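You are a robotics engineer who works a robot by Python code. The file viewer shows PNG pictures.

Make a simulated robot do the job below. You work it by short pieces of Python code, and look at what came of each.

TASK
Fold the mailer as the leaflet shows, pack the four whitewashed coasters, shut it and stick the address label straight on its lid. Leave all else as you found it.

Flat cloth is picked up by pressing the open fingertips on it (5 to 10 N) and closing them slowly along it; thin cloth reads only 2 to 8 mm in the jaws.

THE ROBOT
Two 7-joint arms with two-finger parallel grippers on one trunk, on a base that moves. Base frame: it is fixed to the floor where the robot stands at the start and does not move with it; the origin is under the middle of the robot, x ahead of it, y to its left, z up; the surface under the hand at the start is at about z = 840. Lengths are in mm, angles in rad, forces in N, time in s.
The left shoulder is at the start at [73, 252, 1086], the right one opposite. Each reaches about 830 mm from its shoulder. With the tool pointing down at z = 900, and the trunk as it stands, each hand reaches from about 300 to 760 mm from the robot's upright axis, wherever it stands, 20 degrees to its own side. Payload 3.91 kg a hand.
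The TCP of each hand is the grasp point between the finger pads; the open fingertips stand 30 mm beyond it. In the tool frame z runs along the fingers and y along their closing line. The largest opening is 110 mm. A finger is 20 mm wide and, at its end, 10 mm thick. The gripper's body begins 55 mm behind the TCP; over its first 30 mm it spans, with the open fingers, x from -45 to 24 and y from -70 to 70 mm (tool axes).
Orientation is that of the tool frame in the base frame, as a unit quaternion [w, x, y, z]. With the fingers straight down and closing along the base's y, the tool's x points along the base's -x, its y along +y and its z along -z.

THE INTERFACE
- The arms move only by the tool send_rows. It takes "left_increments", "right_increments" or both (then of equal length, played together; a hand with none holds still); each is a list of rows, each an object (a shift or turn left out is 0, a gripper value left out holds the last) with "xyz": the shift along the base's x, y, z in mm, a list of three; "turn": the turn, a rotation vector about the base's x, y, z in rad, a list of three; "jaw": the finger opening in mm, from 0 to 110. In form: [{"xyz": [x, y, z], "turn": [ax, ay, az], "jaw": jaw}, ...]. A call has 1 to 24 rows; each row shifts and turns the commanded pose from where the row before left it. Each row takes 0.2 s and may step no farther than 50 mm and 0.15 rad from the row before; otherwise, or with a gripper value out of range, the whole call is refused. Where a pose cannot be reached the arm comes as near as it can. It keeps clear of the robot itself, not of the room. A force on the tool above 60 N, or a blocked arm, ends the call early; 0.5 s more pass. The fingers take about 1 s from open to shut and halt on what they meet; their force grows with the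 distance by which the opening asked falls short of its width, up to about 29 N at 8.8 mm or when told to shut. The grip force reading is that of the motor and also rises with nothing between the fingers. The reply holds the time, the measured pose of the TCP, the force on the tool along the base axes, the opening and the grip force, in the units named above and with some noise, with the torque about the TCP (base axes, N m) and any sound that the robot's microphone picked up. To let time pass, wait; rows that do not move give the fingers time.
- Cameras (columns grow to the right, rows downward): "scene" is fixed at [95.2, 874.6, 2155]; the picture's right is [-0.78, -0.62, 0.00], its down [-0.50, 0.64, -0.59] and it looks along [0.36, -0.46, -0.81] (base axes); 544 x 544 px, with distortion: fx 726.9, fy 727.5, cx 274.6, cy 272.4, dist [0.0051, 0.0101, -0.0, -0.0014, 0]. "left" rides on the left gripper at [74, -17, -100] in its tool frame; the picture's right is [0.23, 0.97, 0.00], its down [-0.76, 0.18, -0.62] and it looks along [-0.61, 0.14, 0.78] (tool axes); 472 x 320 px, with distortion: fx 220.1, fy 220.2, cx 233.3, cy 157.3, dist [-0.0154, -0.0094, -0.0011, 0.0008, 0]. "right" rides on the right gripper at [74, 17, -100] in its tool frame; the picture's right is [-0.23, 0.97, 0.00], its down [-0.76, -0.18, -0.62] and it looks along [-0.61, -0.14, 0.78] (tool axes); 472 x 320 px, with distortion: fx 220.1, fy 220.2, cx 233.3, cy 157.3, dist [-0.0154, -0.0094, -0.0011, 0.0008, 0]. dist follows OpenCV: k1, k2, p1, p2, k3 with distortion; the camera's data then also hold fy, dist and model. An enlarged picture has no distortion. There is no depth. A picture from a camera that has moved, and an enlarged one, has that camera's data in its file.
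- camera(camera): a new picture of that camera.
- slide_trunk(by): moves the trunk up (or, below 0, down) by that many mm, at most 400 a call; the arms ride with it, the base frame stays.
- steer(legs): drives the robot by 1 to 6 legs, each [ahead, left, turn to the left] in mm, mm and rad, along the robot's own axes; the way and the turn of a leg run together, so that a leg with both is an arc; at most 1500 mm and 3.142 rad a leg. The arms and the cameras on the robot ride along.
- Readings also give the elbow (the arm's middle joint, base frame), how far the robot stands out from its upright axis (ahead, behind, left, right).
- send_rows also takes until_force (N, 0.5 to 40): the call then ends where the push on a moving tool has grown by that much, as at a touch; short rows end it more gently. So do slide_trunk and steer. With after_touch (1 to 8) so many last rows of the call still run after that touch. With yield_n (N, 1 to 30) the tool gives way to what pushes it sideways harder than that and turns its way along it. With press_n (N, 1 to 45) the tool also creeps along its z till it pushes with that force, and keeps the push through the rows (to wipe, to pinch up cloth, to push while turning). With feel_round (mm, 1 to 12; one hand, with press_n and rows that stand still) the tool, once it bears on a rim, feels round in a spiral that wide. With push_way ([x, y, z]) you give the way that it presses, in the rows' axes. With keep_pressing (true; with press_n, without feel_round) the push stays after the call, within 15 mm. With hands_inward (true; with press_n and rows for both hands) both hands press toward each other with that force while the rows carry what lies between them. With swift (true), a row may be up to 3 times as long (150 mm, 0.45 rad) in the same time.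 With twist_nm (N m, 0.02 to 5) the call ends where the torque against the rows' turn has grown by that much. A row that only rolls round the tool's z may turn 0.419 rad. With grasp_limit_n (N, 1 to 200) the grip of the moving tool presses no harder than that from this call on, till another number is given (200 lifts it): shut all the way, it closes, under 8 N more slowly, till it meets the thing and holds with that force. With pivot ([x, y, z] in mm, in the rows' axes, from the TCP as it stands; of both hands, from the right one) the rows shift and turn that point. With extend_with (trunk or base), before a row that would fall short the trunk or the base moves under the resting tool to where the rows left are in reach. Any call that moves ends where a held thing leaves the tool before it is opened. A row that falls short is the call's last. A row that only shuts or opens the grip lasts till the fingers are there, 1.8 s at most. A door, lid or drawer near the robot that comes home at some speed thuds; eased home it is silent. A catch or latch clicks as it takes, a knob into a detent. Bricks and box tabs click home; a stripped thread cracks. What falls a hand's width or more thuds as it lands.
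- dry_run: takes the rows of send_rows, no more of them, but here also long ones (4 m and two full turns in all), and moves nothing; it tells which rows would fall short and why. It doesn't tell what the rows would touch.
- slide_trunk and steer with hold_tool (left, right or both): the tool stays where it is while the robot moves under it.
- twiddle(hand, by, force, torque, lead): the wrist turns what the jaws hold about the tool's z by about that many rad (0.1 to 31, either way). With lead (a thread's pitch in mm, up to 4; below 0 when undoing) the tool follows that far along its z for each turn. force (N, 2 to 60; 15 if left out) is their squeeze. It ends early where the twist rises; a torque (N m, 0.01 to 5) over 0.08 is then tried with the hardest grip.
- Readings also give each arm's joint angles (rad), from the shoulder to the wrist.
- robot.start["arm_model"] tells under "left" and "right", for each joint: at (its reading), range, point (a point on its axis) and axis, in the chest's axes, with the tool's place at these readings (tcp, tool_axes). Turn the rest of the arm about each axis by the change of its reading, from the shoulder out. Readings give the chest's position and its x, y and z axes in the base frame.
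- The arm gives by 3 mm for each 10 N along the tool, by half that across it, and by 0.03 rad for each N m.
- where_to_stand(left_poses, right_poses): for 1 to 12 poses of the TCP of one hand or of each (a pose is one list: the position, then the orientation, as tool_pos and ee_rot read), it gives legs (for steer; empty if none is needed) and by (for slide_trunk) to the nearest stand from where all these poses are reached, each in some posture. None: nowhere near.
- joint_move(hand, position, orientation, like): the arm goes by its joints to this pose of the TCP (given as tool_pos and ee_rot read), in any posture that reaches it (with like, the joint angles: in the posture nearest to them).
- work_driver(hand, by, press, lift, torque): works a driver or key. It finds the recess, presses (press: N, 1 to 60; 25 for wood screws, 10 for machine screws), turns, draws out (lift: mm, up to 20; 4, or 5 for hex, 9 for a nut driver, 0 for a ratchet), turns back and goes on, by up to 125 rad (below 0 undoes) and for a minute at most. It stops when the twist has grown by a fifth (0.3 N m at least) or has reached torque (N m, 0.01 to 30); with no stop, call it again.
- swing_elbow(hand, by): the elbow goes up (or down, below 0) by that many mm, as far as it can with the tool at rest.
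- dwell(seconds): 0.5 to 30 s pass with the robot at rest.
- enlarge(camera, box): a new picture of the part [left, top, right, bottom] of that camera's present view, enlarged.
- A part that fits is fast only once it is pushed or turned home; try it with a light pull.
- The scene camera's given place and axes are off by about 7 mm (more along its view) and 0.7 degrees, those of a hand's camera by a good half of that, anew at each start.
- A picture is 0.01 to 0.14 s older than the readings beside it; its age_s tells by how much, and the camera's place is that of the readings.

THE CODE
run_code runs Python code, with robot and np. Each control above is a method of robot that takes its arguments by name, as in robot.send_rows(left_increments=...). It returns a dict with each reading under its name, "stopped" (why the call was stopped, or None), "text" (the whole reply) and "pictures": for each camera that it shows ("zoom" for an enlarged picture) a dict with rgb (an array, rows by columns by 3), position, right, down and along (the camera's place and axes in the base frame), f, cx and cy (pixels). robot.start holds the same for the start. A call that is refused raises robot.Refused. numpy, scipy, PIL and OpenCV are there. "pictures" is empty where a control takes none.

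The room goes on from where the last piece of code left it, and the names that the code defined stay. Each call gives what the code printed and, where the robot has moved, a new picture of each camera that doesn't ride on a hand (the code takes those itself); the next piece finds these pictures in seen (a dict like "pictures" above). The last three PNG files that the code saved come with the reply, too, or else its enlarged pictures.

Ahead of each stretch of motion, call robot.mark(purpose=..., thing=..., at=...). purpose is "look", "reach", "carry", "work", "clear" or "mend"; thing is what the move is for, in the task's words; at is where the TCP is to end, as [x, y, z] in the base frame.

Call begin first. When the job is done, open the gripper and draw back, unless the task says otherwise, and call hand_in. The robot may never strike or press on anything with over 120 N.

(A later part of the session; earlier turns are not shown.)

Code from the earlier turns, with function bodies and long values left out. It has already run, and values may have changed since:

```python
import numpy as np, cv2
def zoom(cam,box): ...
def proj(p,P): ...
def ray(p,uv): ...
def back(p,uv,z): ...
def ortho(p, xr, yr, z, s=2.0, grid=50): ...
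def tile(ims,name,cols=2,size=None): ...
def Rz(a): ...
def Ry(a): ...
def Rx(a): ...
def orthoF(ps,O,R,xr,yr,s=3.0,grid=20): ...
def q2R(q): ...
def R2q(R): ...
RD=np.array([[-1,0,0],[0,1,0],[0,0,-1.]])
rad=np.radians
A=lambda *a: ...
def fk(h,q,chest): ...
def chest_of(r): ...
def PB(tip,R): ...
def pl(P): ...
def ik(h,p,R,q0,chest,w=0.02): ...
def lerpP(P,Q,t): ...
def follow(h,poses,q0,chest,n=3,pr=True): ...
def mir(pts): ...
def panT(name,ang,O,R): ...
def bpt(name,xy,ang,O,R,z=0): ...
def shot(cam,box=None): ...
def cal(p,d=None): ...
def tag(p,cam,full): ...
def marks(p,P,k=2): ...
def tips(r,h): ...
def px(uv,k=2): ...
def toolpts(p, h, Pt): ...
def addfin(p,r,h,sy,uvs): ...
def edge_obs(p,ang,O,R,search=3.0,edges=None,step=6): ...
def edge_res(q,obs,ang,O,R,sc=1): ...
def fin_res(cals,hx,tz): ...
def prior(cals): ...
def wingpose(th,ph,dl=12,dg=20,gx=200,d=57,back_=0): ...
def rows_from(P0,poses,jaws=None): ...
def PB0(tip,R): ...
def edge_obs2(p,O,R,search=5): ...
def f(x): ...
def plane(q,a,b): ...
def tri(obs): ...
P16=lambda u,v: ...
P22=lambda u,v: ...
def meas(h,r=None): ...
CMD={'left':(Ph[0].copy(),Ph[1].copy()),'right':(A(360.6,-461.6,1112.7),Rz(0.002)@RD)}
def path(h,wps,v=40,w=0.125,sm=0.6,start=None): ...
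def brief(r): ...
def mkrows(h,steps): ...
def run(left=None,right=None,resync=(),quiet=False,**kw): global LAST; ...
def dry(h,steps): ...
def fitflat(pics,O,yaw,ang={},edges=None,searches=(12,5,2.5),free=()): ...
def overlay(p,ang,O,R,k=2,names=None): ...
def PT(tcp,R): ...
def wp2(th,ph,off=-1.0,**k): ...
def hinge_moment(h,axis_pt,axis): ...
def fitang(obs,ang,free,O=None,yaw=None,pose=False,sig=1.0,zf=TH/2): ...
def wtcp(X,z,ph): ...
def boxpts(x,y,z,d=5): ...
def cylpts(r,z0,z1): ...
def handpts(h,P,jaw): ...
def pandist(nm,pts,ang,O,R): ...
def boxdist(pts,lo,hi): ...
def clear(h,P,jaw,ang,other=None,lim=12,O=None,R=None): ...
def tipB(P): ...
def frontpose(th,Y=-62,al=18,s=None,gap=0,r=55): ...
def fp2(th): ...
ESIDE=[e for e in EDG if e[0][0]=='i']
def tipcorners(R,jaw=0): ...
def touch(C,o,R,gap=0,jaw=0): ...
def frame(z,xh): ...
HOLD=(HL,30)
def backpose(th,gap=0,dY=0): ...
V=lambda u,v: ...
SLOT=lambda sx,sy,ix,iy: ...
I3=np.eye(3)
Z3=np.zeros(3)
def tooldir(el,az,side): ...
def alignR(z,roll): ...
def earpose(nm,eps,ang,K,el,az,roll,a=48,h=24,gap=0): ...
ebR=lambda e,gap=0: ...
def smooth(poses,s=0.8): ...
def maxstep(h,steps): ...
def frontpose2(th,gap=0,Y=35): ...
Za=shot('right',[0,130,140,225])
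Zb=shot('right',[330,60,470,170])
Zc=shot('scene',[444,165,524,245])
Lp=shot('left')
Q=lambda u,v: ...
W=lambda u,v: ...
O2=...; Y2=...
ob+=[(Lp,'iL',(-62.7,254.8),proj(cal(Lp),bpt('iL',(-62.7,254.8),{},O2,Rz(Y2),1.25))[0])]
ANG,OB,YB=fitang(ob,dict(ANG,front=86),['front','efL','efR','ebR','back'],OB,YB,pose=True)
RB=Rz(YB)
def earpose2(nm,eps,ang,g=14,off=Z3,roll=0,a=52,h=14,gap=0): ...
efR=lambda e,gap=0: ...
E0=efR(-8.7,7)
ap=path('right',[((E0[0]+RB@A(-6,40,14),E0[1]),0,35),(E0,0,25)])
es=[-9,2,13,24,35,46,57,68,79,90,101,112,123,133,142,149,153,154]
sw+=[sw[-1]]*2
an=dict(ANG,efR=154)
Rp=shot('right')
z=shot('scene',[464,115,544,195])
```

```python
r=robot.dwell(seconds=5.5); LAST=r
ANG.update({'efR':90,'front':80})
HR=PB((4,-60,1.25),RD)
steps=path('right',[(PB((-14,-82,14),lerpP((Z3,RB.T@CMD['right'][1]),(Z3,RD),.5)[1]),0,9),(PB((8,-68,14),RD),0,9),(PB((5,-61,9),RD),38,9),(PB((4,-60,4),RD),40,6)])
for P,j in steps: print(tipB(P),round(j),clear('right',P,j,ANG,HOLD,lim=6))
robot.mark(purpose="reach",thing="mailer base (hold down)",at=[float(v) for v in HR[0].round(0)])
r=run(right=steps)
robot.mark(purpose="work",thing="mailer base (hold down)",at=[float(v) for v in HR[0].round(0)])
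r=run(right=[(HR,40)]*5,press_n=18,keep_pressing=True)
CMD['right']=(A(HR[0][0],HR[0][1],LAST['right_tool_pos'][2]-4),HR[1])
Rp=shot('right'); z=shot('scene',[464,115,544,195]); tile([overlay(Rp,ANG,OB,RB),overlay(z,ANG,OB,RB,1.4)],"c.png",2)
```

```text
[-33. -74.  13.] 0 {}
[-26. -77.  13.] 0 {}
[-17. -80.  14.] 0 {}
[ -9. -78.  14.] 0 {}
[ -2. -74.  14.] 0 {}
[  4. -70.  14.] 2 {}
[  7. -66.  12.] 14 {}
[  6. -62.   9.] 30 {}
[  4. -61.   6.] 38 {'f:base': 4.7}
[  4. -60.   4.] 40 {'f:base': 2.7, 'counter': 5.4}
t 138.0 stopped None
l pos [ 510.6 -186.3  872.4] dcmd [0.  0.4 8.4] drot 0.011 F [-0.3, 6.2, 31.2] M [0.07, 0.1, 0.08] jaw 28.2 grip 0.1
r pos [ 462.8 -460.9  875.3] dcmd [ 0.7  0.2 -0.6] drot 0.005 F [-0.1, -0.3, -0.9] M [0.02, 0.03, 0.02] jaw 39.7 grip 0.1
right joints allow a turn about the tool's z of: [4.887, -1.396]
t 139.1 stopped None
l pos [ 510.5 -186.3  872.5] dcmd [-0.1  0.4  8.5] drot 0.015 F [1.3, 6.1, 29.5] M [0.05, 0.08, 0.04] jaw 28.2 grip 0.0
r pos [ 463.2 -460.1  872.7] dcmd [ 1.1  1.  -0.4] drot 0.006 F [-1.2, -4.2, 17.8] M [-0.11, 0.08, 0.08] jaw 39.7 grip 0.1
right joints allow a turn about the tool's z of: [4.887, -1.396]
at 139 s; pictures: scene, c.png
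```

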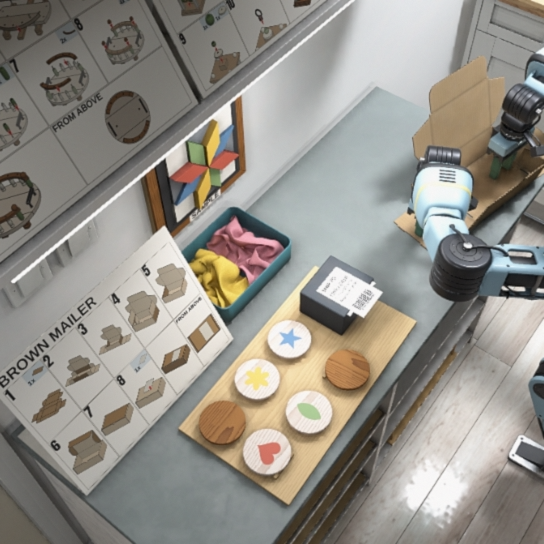

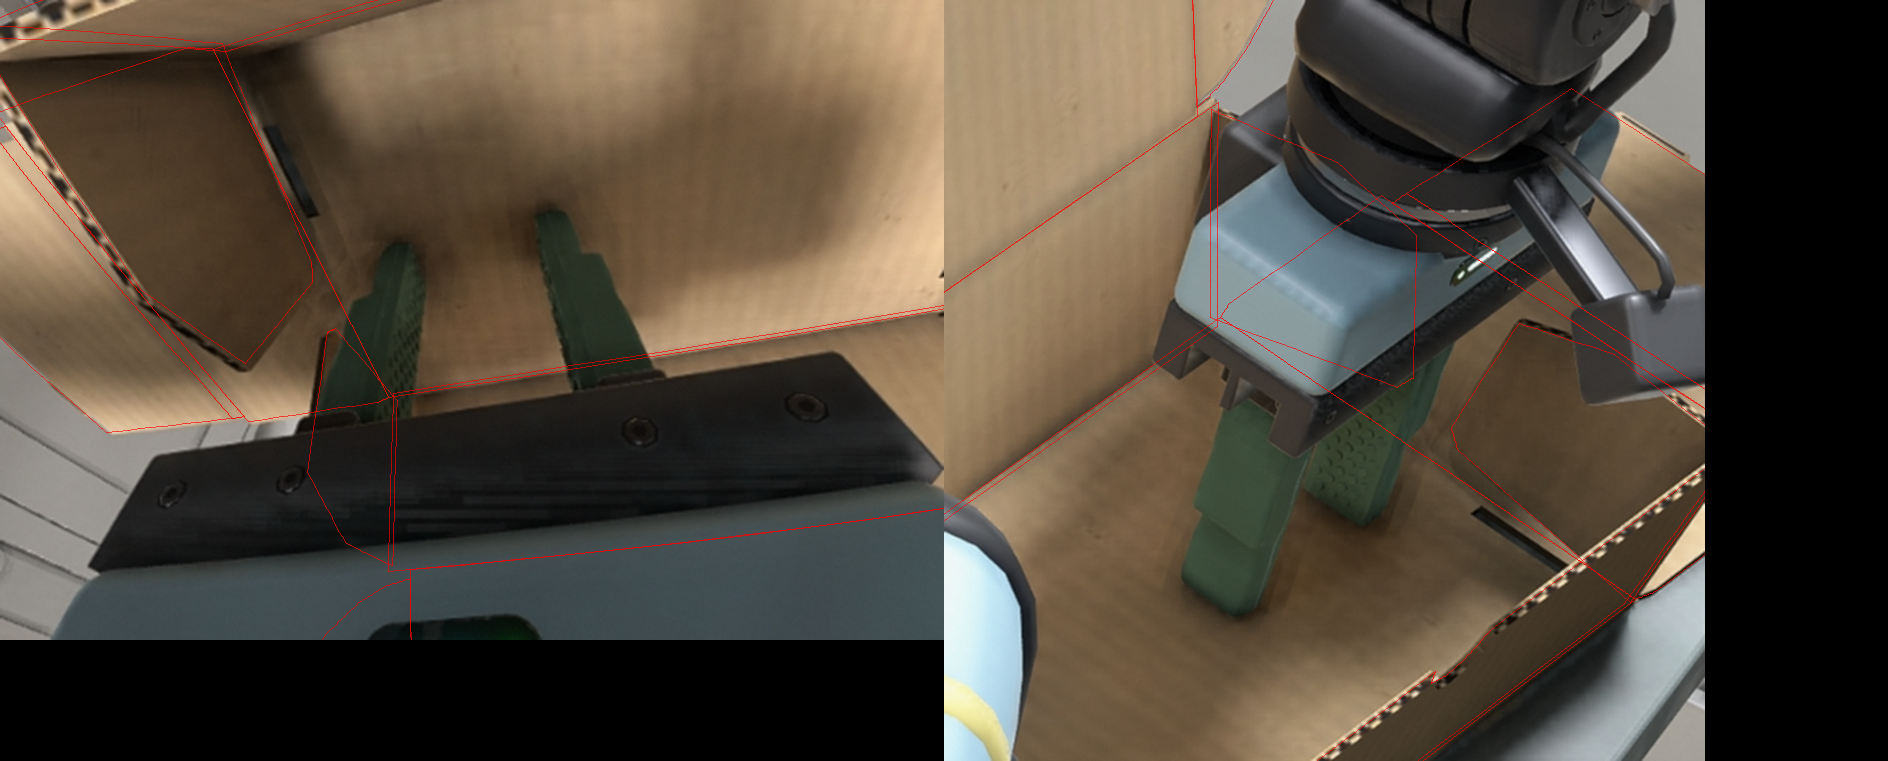

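```python
HOLDR=(meas('right'),40)
efL=lambda e,gap=0:earpose2('efL',e,ANG,g=np.interp(e,[0,90,155],[12,16,20]),a=np.interp(e,[0,90,155],[52,50,50]),h=np.interp(e,[0,60,155],[15,13,16]),gap=gap)
ANG['efL']=-7
for e in (-7,15,35,55,75,95,115,135,155):
    P=efL(e); print(e,tipB(P),clear('left',P,0,dict(ANG,efL=e),HOLDR,lim=8))
E0=efL(-7,7)
c=CMD['left']; up=(c[0]+[0,0,30],c[1]); pre=(E0[0]+RB@A(-4,22,9),E0[1])
ap=path('left',[(up,30,20),(PB((-85,212,22),lerpP((Z3,RD),(Z3,RB.T@E0[1]),.8)[1]),0,30),(pre,0,20)])
for P,j in ap: print(tipB(P),round(j),clear('left',P,j,ANG,HOLDR,lim=8))
dry('left',ap+[(efL(e),0) for e in range(0,156,12)])
robot.mark(purpose="reach",thing="mailer's front left ear",at=[float(v) for v in E0[0].round(0)])
r=run(left=ap+[ap[-1]],resync=('left',))
Lp=shot('left'); z=shot('scene',[390,150,500,260]); tile([overlay(Lp,ANG,OB,RB),overlay(z,ANG,OB,RB,1.4)],"d.png",2)
```

```text
-7 [-87. 157.   9.] {'f:efL': -0.7, 'counter': 6.0}
15 [-68. 166.  11.] {'f:efL': -0.9, 'f:sL': 7.4, 'counter': 7.9}
35 [-51. 160.  12.] {'f:efL': -1.2, 'f:sL': 5.7}
55 [-38. 148.  13.] {'f:efL': -1.2, 'f:sL': 6.6}
75 [-31. 132.  15.] {'f:efL': -1.1}
95 [-15. 115.  18.] {'f:efL': -1.2}
115 [-16.  98.  18.] {'f:efL': -1.2}
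135 [-25.  83.  17.] {'f:efL': -1.2}
155 [-39.  72.  16.] {'f:efL': -1.2}
[ -1. 219.   0.] 30 {'f:tL': 4.1, 'f:iL': -0.9, 'counter': 1.8}
[ -5. 218.  15.] 29 {}
[-23. 217.  21.] 22 {}
[-48. 215.  22.] 13 {}
[-73. 211.  22.] 5 {}
[-88. 201.  20.] 0 {}
[-95. 186.  18.] 0 {'f:efL': 5.2}
[-98. 178.  16.] 0 {'f:efL': 8.0}
left 21 rows: every row is in reach
t 141.8 stopped None
l pos [ 395.9 -207.7  880.5] dcmd [-0.6 -1.5 -5.6] drot 0.004 F [0.3, 0.1, 0.4] M [-0.03, 0.04, 0.02] jaw 0.0 grip 23.1
r pos [ 463.3 -460.   872.7] dcmd [1.2 1.1 4. ] drot 0.003 F [-4.3, -4.9, 19.0] M [-0.07, 0.13, -0.01] jaw 39.7 grip 0.0
left joints allow a turn about the tool's z of: [4.712, -1.571]
at 142 s; pictures: scene, d.png
```

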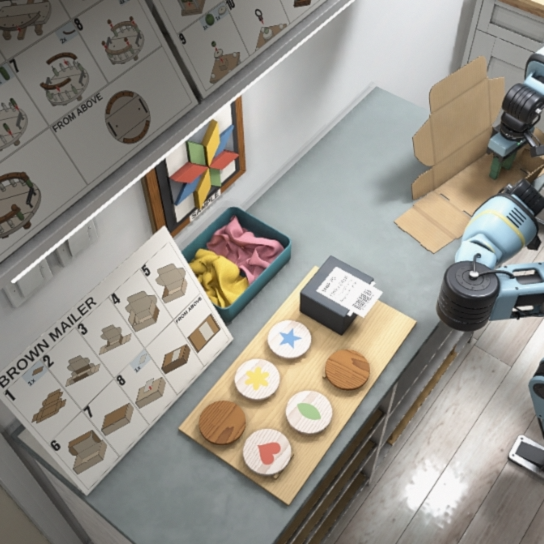

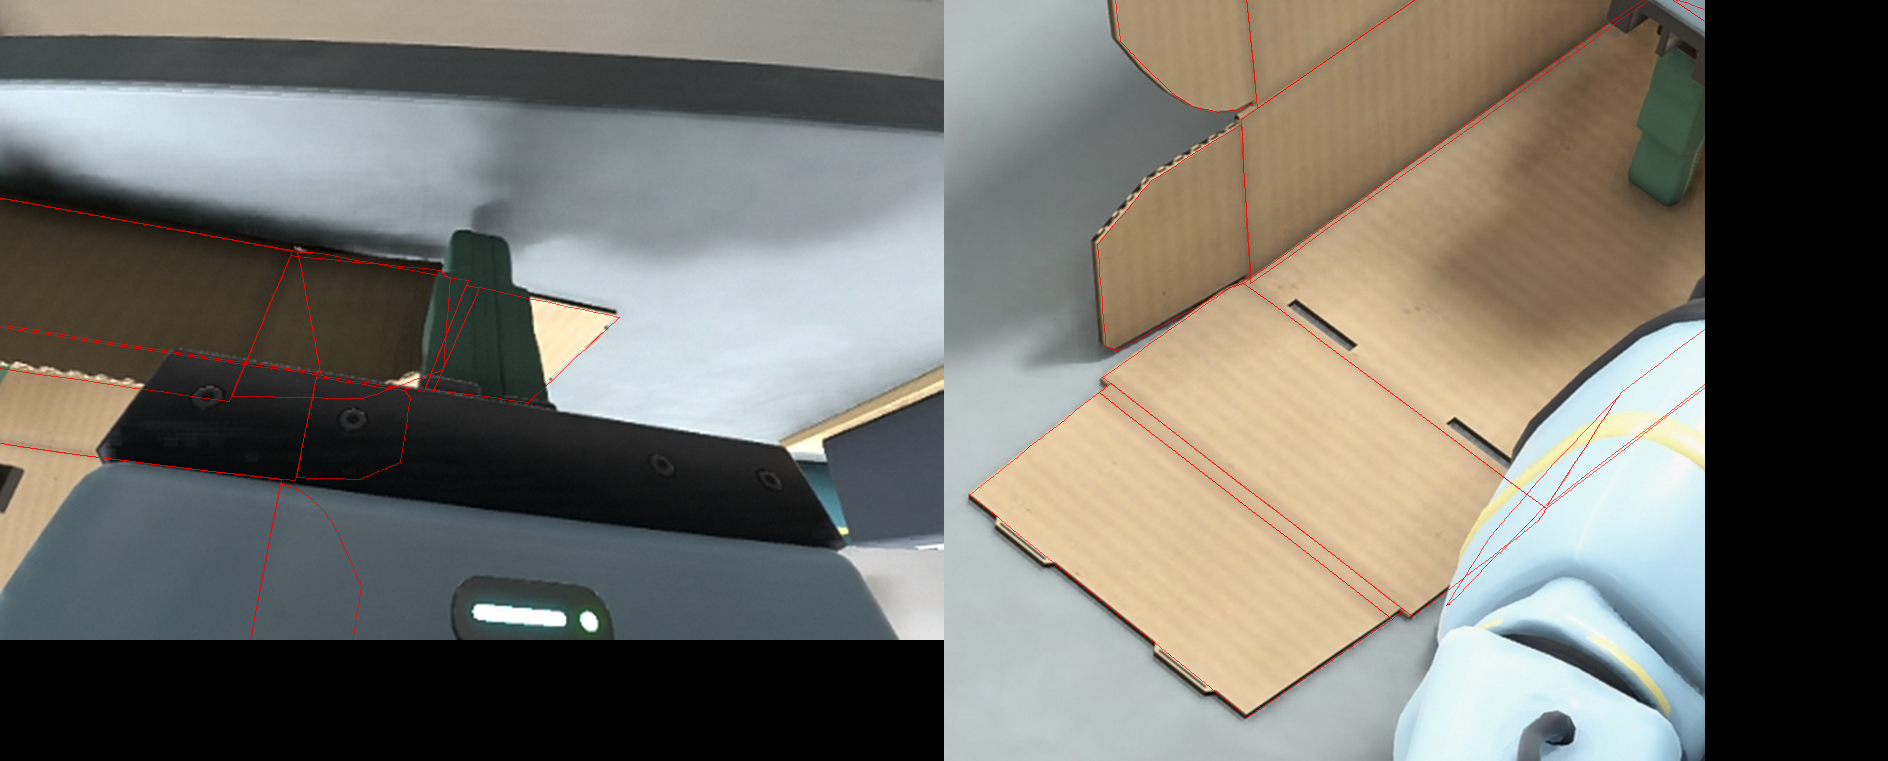

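```python
es=[-7,3,14,25,36,47,58,69,80,91,102,113,124,134,143,149,153,154]
sw=[(P,0) for P in smooth([efL(e) for e in es])]; sw+=[sw[-1]]*2
ap=[(lerpP(CMD['left'],E0,t),0) for t in (.35,.7)]+[(lerpP(E0,sw[0][0],.2),0)]
print(maxstep('left',ap+sw))
robot.mark(purpose="work",thing="mailer's front left ear (fold in)",at=[float(v) for v in sw[-1][0][0].round(0)])
r=run(left=ap+sw,until_force=5)
print(tipB(meas('left')))
if not r['stopped']: r=robot.dwell(seconds=5.5); LAST=r
an=dict(ANG,efL=154)
Lp=shot('left'); z=shot('scene',[400,120,530,250]); tile([overlay(Lp,an,OB,RB),overlay(z,an,OB,RB,1.4)],"e.png",2)
```

```text
(np.float64(12.7), np.float64(0.058), 23)
t 149.6 stopped None
l pos [ 453.7 -318.8  887.1] dcmd [2.7 0.6 0.1] drot 0.004 F [0.6, 0.4, 1.6] M [0.02, 0.01, 0.03] jaw 0.0 grip 23.1
r pos [ 463.6 -459.7  872.7] dcmd [1.5 1.4 4. ] drot 0.003 F [-2.3, -4.4, 17.5] M [-0.04, 0.1, 0.0] jaw 39.7 grip 0.0
left joints allow a turn about the tool's z of: [4.014, -2.443]
[-36.  74.  16.]
at 155 s; pictures: scene, e.png
```

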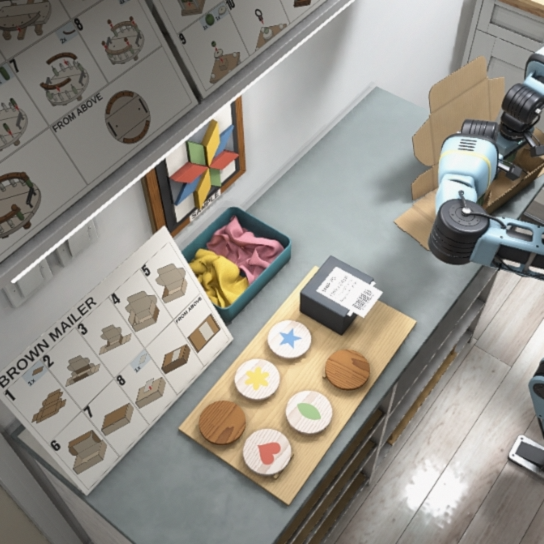

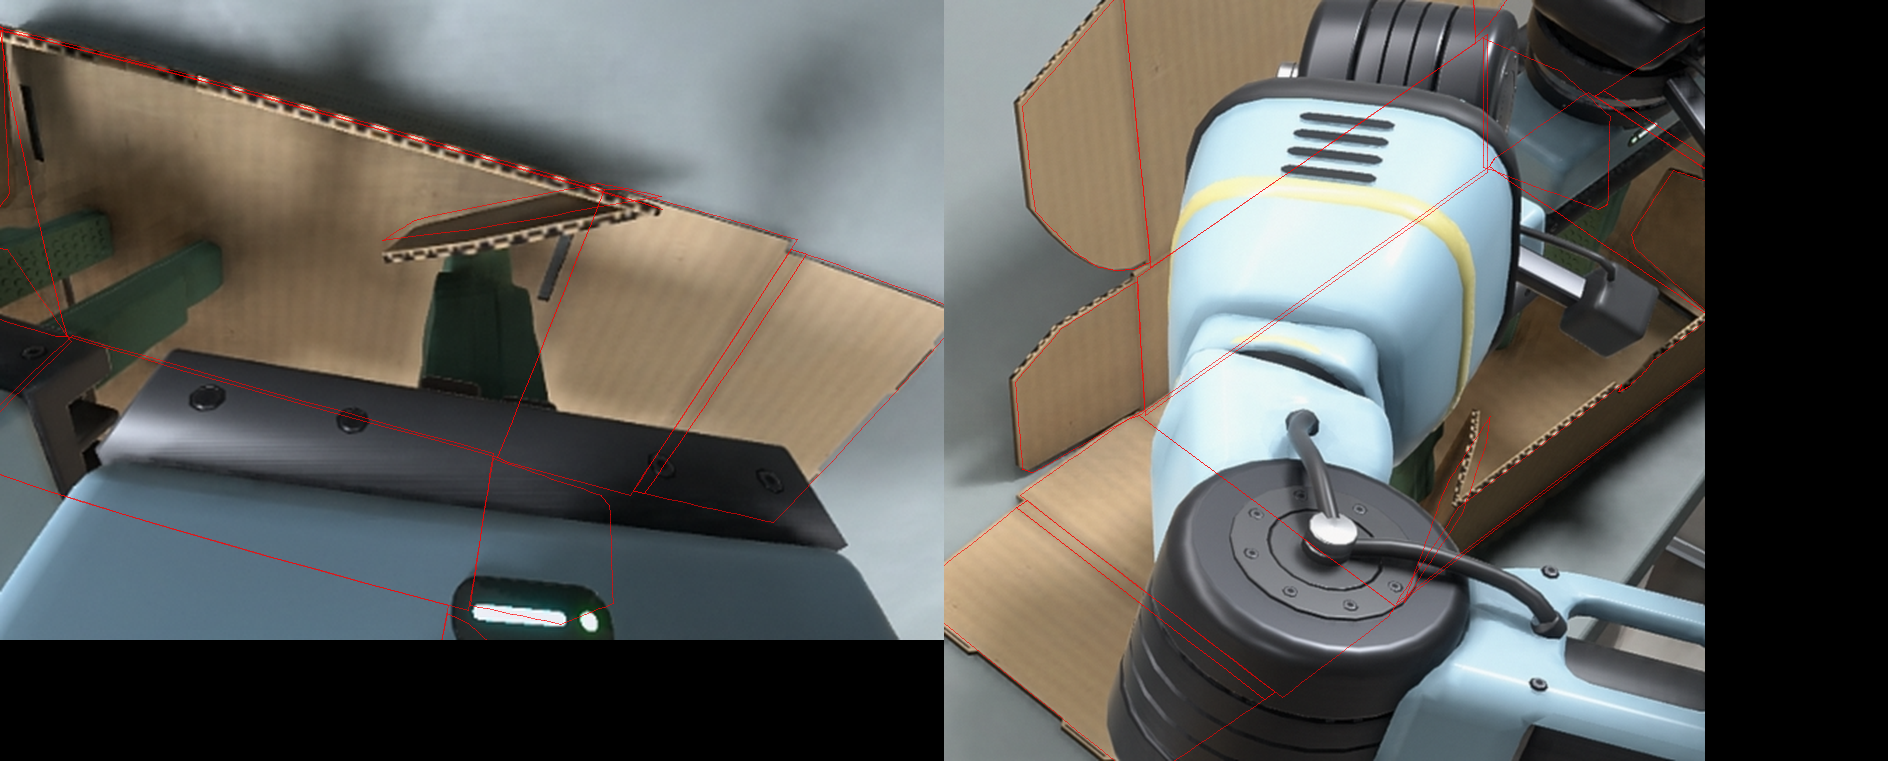

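```python
ANG['efL']=87; ANG['ebL']=-9
def ebL(e,gap=0):
    out=np.interp(e,[-10,25,60,100,155],[0.95,0.85,0.45,0.12,0.05])
    an=dict(ANG); an['ebL']=e; Rp,tp=panT('ebL',an,Z3,I3); o=-Rp[:,2]; off=A(0,-out,0); off=off-o*(off@o)
    g=np.interp(e,[-10,20,60,100,155],[9,14,22,18,16])
    return earpose2('ebL',e,ANG,g=g,off=off,a=np.interp(e,[0,40,155],[47,50,50]),h=np.interp(e,[-10,40,90,155],[22,17,12,13]),gap=gap)
for e in (-9,5,20,35,55,75,95,115,135,155):
    P=ebL(e); print(e,tipB(P),P[1][:,2].round(2),clear('left',P,0,dict(ANG,ebL=e),HOLDR,lim=14))
E0=ebL(-9,7); R0_=RB.T@E0[1]; Rc=RB.T@CMD['left'][1]
mixR=lambda t:lerpP((Z3,Rc),(Z3,R0_),t)[1]
ap=path('left',[(PB((-12,80,18),mixR(0.05)),0,10),(PB((18,98,20),mixR(.2)),0,18),(PB((32,165,22),mixR(.6)),0,30),(PB((58,198,22),mixR(.85)),0,30),(PB((94,192,18),mixR(1)),0,25),(E0,0,20)])
for P,j in ap: print(tipB(P),clear('left',P,j,ANG,HOLDR,lim=10))
dry('left',ap+[(ebL(e),0) for e in range(0,156,12)])
```

```text
-9 [ 92. 151.  15.] [-0.54 -0.56 -0.63] {'f:ebL': -0.6, 'counter': 6.1}
5 [ 80. 158.  14.] [-0.42 -0.61 -0.67] {'f:ebL': -0.7, 'f:sL': 7.9, 'counter': 5.3}
20 [ 68. 160.  14.] [-0.3  -0.61 -0.73] {'f:ebL': -0.9, 'f:sL': 6.0, 'counter': 7.4}
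35 [ 56. 157.  17.] [-0.25 -0.53 -0.81] {'f:ebL': -1.2, 'B:wL': 11.0, 'f:sL': 8.2, 'counter': 10.8}
55 [ 42. 146.  18.] [-0.31 -0.39 -0.87] {'f:ebL': -1.0, 'B:wL': 12.3, 'f:sL': 10.3, 'counter': 13.0}
75 [ 33. 131.  19.] [-0.34 -0.3  -0.89] {'f:ebL': -1.0, 'B:wL': -0.2, 'f:sL': 11.3, 'counter': 13.9}
95 [ 16. 115.  22.] [-0.31 -0.26 -0.91] {'f:ebL': -1.2, 'f:efL': 12.5, 'B:wL': 11.8}
115 [17. 98. 22.] [-0.24 -0.25 -0.94] {'f:ebL': -1.2, 'f:efL': 13.1}
135 [27. 83. 20.] [-0.16 -0.21 -0.96] {'f:ebL': -1.2}
155 [40. 72. 17.] [-0.08 -0.14 -0.99] {'f:base': 13.3, 'B:lid': 9.1, 'f:ebL': -1.1, 'B:wL': 8.7}
[-35.  74.  16.] {}
[-27.  76.  17.] {}
[-18.  78.  17.] {}
[-8. 83. 18.] {'f:efL': 6.2}
[ 5. 91. 19.] {'f:efL': 9.0}
[ 16. 103.  20.] {}
[ 23. 124.  21.] {'B:wL': 6.2}
[ 29. 149.  21.] {}
[ 39. 171.  22.] {}
[ 54. 189.  22.] {}
[ 73. 194.  20.] {}
[ 89. 188.  18.] {'f:ebL': 7.1, 'counter': 8.8}
[ 96. 173.  16.] {'f:ebL': 0.8, 'counter': 6.7}
[ 97. 157.  14.] {'f:ebL': 4.3, 'counter': 5.0}
[ 98. 150.  14.] {'f:ebL': 6.4, 'counter': 4.2}
left 28 rows: left hand would fall short: row 6, 7 (row 6: the arm is stretched; short by 4.0 mm and 0.017 rad; another posture of the arm reaches the last pose; with extend_with the robot looks for a place from which the rows are in reach)
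at 155 s; pictures: scene
```

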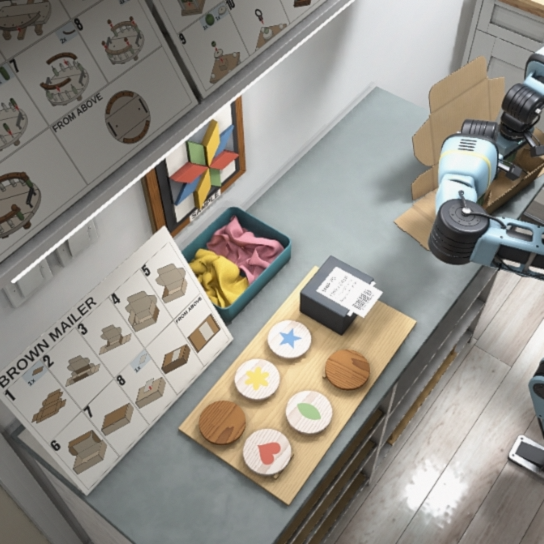

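```python
KE=[-9,20,55,90,120,155]; ZE=np.array([(-0.24,-0.78,-0.57),(-0.15,-0.74,-0.65),(-0.05,-0.62,-0.78),(0.05,-0.42,-0.9),(0.1,-0.28,-0.95),(0.08,-0.15,-0.985)])
def ebL(e,gap=0):
    an=dict(ANG); an['ebL']=e; Rp,tp=panT('ebL',an,Z3,I3); o=-Rp[:,2]
    z=A(*[np.interp(e,KE,ZE[:,i]) for i in range(3)]); a=np.interp(e,[-9,30,155],[47,49,50]); h=np.interp(e,[-10,40,90,155],[22,20,12,13])
    return touch(Rp@A(68+h,109.5+a,-1.25)+tp,o,alignR(z,0),gap)
for e in (-9,5,20,35,55,75,95,115,135,155):
    P=ebL(e); print(e,tipB(P),clear('left',P,0,dict(ANG,ebL=e),HOLDR,lim=14))
E0=ebL(-9,9); R0_=RB.T@E0[1]
Rm=alignR(A(0.05,-0.45,-0.9),0)
ap=path('left',[(PB((-12,80,18),lerpP((Z3,Rc),(Z3,Rm),.3)[1]),0,10),(PB((18,98,20),lerpP((Z3,Rc),(Z3,Rm),.7)[1]),0,18),(PB((30,165,22),alignR(A(0,-0.6,-0.8),0)),0,30),(PB((58,202,24),alignR(A(-0.1,-0.72,-0.68),0)),0,30),(PB((100,194,22),R0_),0,25),(E0,0,20)])
for P,j in ap: print(tipB(P),clear('left',P,j,ANG,HOLDR,lim=10))
dry('left',ap+[(ebL(e),0) for e in range(0,156,18)])
```

```text
-9 [ 92. 154.  15.] {'f:ebL': -1.2, 'f:sL': 13.3, 'counter': 6.1}
5 [ 81. 159.  14.] {'f:ebL': -0.6, 'f:sL': 7.2, 'counter': 5.9}
20 [ 68. 159.  16.] {'f:ebL': -1.0, 'f:sL': 6.8, 'counter': 8.4}
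35 [ 57. 155.  19.] {'f:ebL': -1.2, 'f:sL': 9.5, 'counter': 12.1}
55 [ 45. 144.  21.] {'f:ebL': -1.0, 'f:sL': 12.6}
75 [ 36. 131.  21.] {'f:ebL': -0.9}
95 [ 20. 114.  20.] {'f:ebL': -1.2, 'f:sL': 14.0}
115 [19. 98. 19.] {'f:ebL': -0.9, 'f:efL': 13.7}
135 [27. 83. 18.] {'f:base': 13.5, 'f:ebL': -1.0}
155 [40. 72. 16.] {'f:base': 12.1, 'f:ebL': -1.2}
[-34.  74.  16.] {}
[-26.  76.  17.] {}
[-16.  79.  18.] {'f:efL': 6.3}
[-4. 85. 18.] {'f:efL': 1.0}
[ 9. 94. 19.] {'f:efL': 7.6}
[ 19. 111.  20.] {}
[ 25. 134.  21.] {}
[ 31. 159.  22.] {}
[ 42. 180.  23.] {}
[ 58. 195.  23.] {}
[ 78. 197.  23.] {}
[ 94. 191.  21.] {}
[100. 176.  18.] {'f:ebL': 3.3, 'counter': 9.0}
[100. 160.  14.] {'f:ebL': 5.8, 'counter': 5.3}
[100. 152.  12.] {'f:ebL': 7.1, 'counter': 3.6}
left 24 rows: every row is in reach
at 155 s; pictures: scene
```

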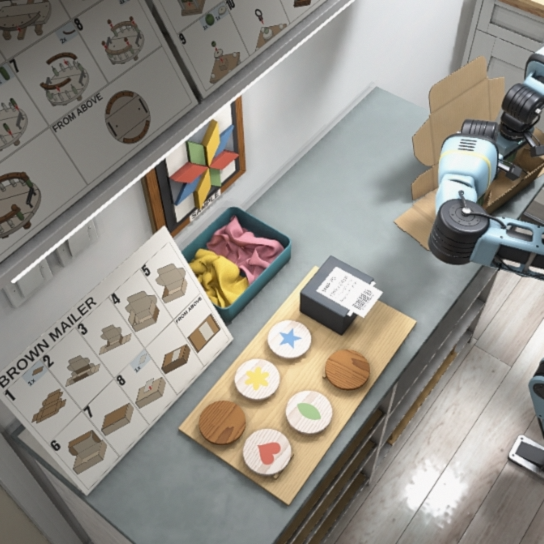

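```python
E0=(E0[0]+[0,0,5],E0[1])
ap=path('left',[(PB((-10,77,18),lerpP((Z3,Rc),(Z3,Rm),.3)[1]),0,10),(PB((20,84,20),lerpP((Z3,Rc),(Z3,Rm),.6)[1]),0,16),(PB((32,165,22),alignR(A(0,-0.6,-0.8),0)),0,30),(PB((58,203,25),alignR(A(-0.1,-0.72,-0.68),0)),0,30),(PB((105,196,24),R0_),0,25),(E0,0,20)])
for P,j in ap: print(tipB(P),clear('left',P,j,ANG,HOLDR,lim=8))
robot.mark(purpose="reach",thing="mailer's back left ear",at=[float(v) for v in E0[0].round(0)])
r=run(left=ap)
Lp=shot('left'); z=shot('scene',[390,110,530,250]); Rp=shot('right'); tile([overlay(Lp,ANG,OB,RB),overlay(Rp,ANG,OB,RB),overlay(z,ANG,OB,RB,1.4)],"f.png",2)
```

```text
[-34.  73.  16.] {}
[-26.  74.  17.] {}
[-16.  76.  17.] {}
[-5. 78. 18.] {'f:efL': 7.3}
[ 9. 83. 19.] {}
[20. 95. 20.] {}
[ 25. 118.  21.] {}
[ 29. 143.  21.] {}
[ 36. 167.  22.] {}
[ 49. 188.  24.] {}
[ 67. 199.  24.] {}
[ 86. 198.  24.] {}
[100. 190.  23.] {}
[103. 175.  21.] {'f:ebL': 5.0}
[101. 160.  19.] {'f:ebL': 5.6}
[100. 152.  17.] {'f:ebL': 6.0}
t 158.8 stopped None
l pos [ 611.2 -246.3  875.3] dcmd [ 2.4  3.3 -1.2] drot 0.007 F [0.1, -0.2, -0.1] M [0.01, 0.01, 0.01] jaw 0.0 grip 22.8
r pos [ 463.7 -459.6  872.7] dcmd [1.6 1.5 4. ] drot 0.003 F [-2.7, -3.7, 16.9] M [-0.07, 0.1, 0.01] jaw 39.7 grip 0.1
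left joints allow a turn about the tool's z of: [3.142, -2.967]
at 159 s; pictures: scene, f.png
```

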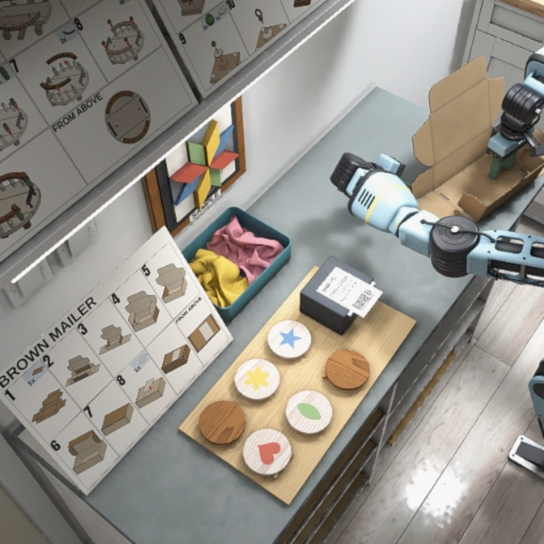

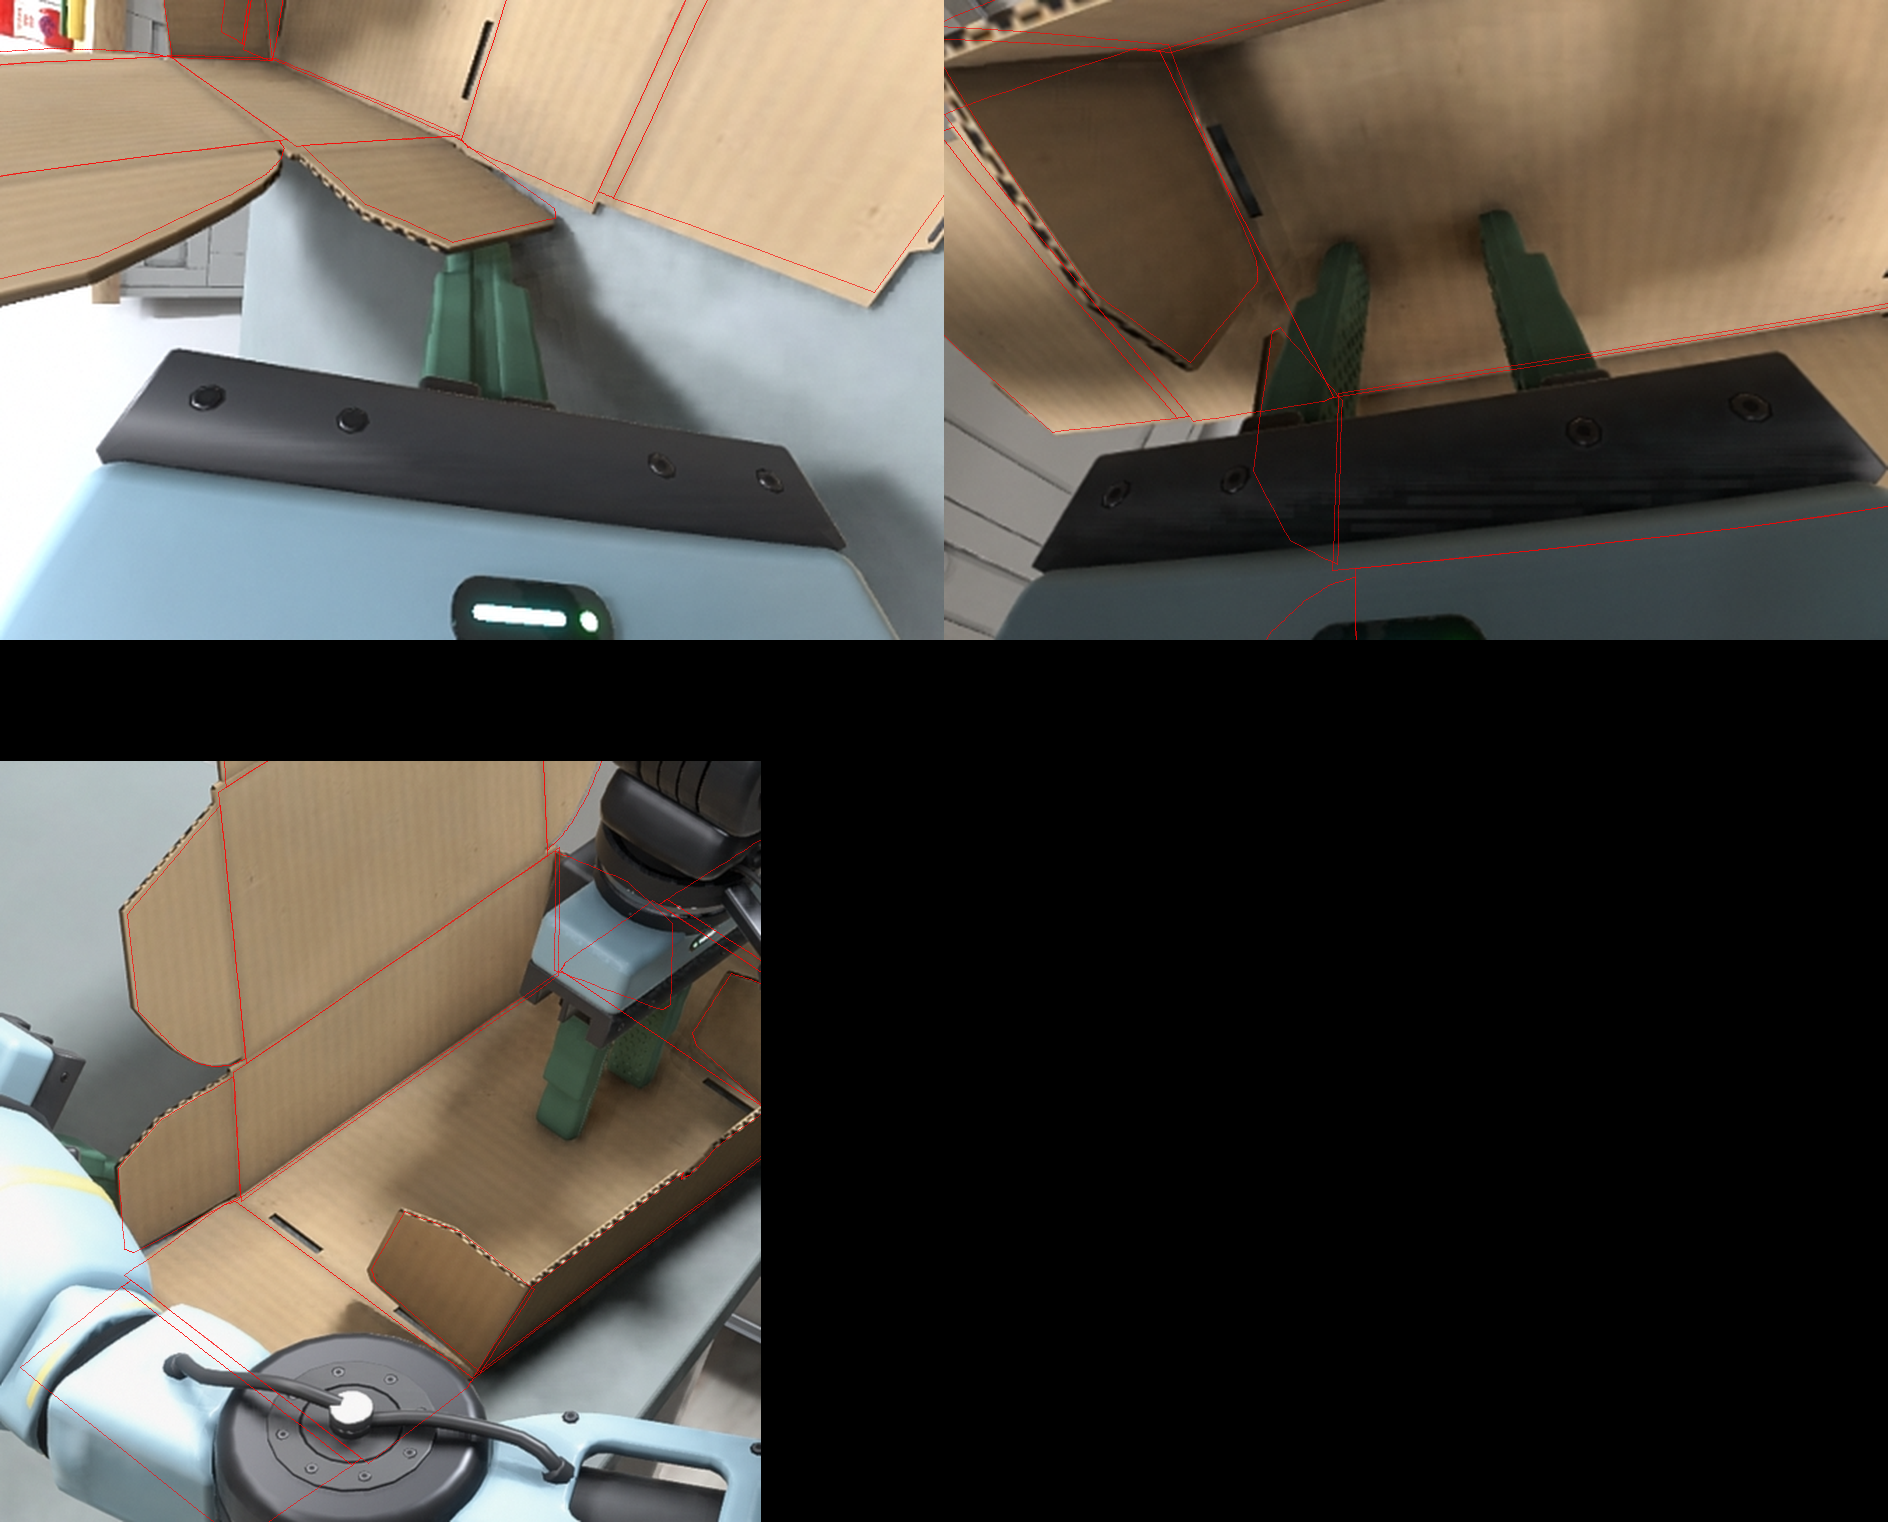

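```python
CMD['left']=(CMD['left'][0]+A(1.8,1.5,0),CMD['left'][1])
es=[-9,1,12,23,34,45,56,67,78,89,100,111,122,132,141,148,153,155]
ps=smooth([ebL(e) for e in es]); ps[0]=(ps[0][0]+[0,0,2.5],ps[0][1]); ps[1]=(ps[1][0]+[0,0,2],ps[1][1])
sw=[(P,0) for P in ps]; sw+=[sw[-1]]*2
print(maxstep('left',sw))
robot.mark(purpose="work",thing="mailer's back left ear (fold in)",at=[float(v) for v in sw[-1][0][0].round(0)])
r=run(left=sw,until_force=5)
print(tipB(meas('left')))
if not r['stopped']: r=robot.dwell(seconds=5.0); LAST=r
an=dict(ANG,ebL=155)
Lp=shot('left'); z=shot('scene',[390,60,544,214]); tile([overlay(Lp,an,OB,RB),overlay(z,an,OB,RB,1.4)],"g.png",2)
```

```text
(np.float64(13.5), np.float64(0.08), 20)
t 166.3 stopped None
l pos [ 521.1 -332.7  887. ] dcmd [-0.4  1.1 -0.1] drot 0.005 F [0.3, 1.2, 1.3] M [-0.02, 0.0, -0.01] jaw 0.0 grip 22.5
r pos [ 464.2 -459.8  873. ] dcmd [2.1 1.3 4.3] drot 0.003 F [-1.9, -3.0, 16.4] M [-0.08, 0.08, -0.01] jaw 39.7 grip 0.1
left joints allow a turn about the tool's z of: [4.014, -1.92]
[40. 73. 16.]
at 171 s; pictures: scene, g.png
```

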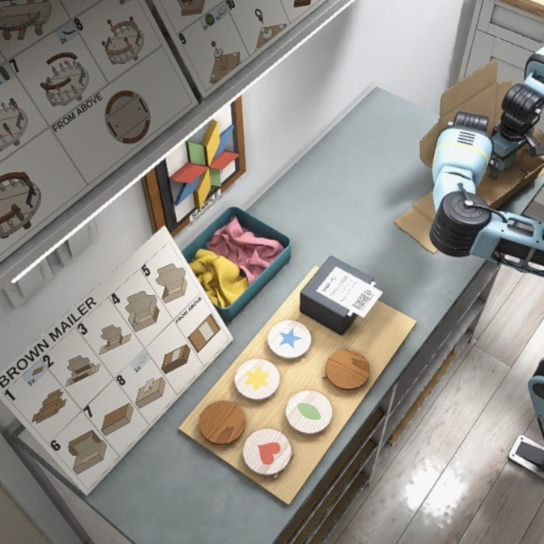

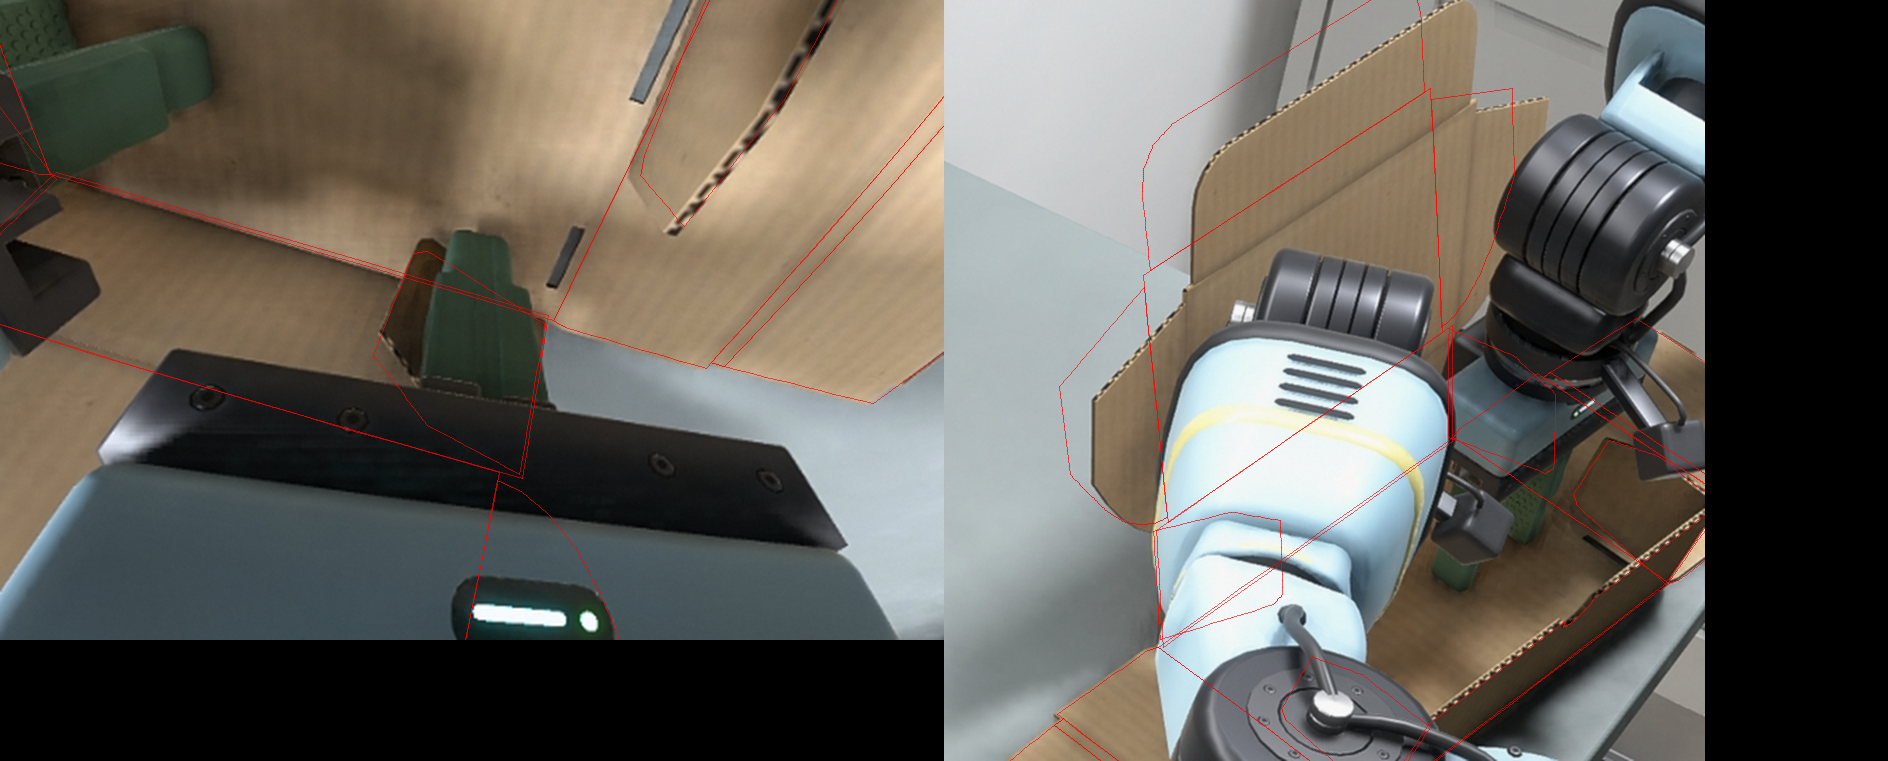

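```python
ANG.update({'back':81,'ebL':90,'efL':88})
RQ=Rz(rad(-90))@RD
steps=path('left',[(PB((14,76,18),Rz(rad(-8))@RD),0,9),(PB((0,72,36),Rz(rad(-30))@RD),0,14),(PB((0,85,80),Rz(rad(-70))@RD),22,25),(PB((0,110,84),RQ),38,20)],w=0.14)
for P,j in steps: print(tipB(P),round(j),clear('left',P,j,ANG,HOLDR,lim=8))
dry('left',steps)
```

```text
[36. 72. 16.] 0 {'HAND': 34.7}
[28. 74. 17.] 0 {'HAND': 31.5}
[19. 75. 18.] 0 {'HAND': 27.1}
[12. 75. 21.] 0 {'HAND': 23.0}
[ 7. 74. 27.] 0 {'HAND': 20.7}
[ 3. 73. 33.] 0 {'HAND': 19.9}
[ 0. 74. 41.] 3 {'HAND': 20.8}
[ 0. 76. 49.] 7 {'HAND': 22.8}
[ 0. 78. 57.] 11 {'HAND': 25.8}
[-0. 81. 66.] 15 {'HAND': 28.1}
[ 0. 84. 74.] 19 {'HAND': 30.7}
[ 0. 89. 80.] 24 {}
[ 0. 98. 82.] 30 {}
[  0. 106.  83.] 35 {}
[  0. 110.  84.] 38 {}
left 15 rows: every row is in reach
at 171 s; pictures: scene
```

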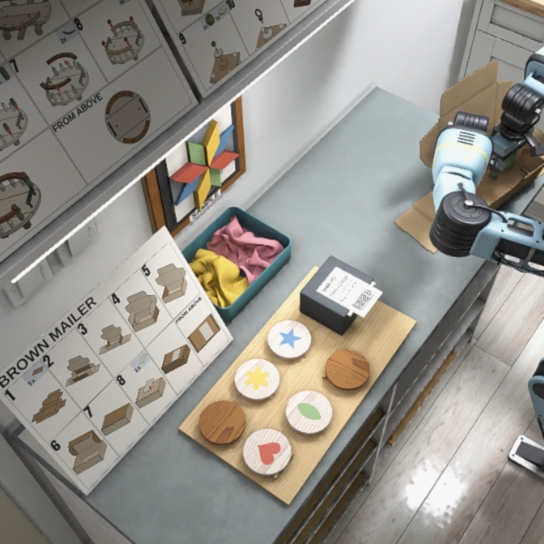

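```python
steps=path('left',[(PB((14,76,18),Rx(rad(-8))@Rz(rad(-8))@RD),0,9),(PB((0,72,36),Rx(rad(-7))@Rz(rad(-30))@RD),0,14),(PB((0,85,80),Rx(rad(-3))@Rz(rad(-70))@RD),22,25),(PB((0,110,84),RQ),36,20)],w=0.14)
robot.mark(purpose="reach",thing="mailer's left ears",at=[float(v) for v in PB((0,110,60),RQ)[0].round(0)])
r=run(left=steps+[steps[-1]])
Lp=shot('left'); z=shot('scene',[390,60,544,214]); Rp=shot('right'); tile([overlay(Lp,ANG,OB,RB),overlay(Rp,ANG,OB,RB),overlay(z,ANG,OB,RB,1.4)],"h.png",2)
```

```text
t 175.3 stopped None
l pos [ 490.6 -294.3  954.7] dcmd [-0.2 -0.8 -1.2] drot 0.005 F [-0.2, -0.1, 0.0] M [0.03, -0.01, 0.0] jaw 36.2 grip 0.0
r pos [ 464.4 -459.7  873. ] dcmd [2.3 1.4 4.3] drot 0.003 F [-4.0, -3.8, 18.5] M [-0.08, 0.11, -0.04] jaw 39.7 grip 0.0
left joints allow a turn about the tool's z of: [2.443, -3.84]
at 175 s; pictures: scene, h.png
```

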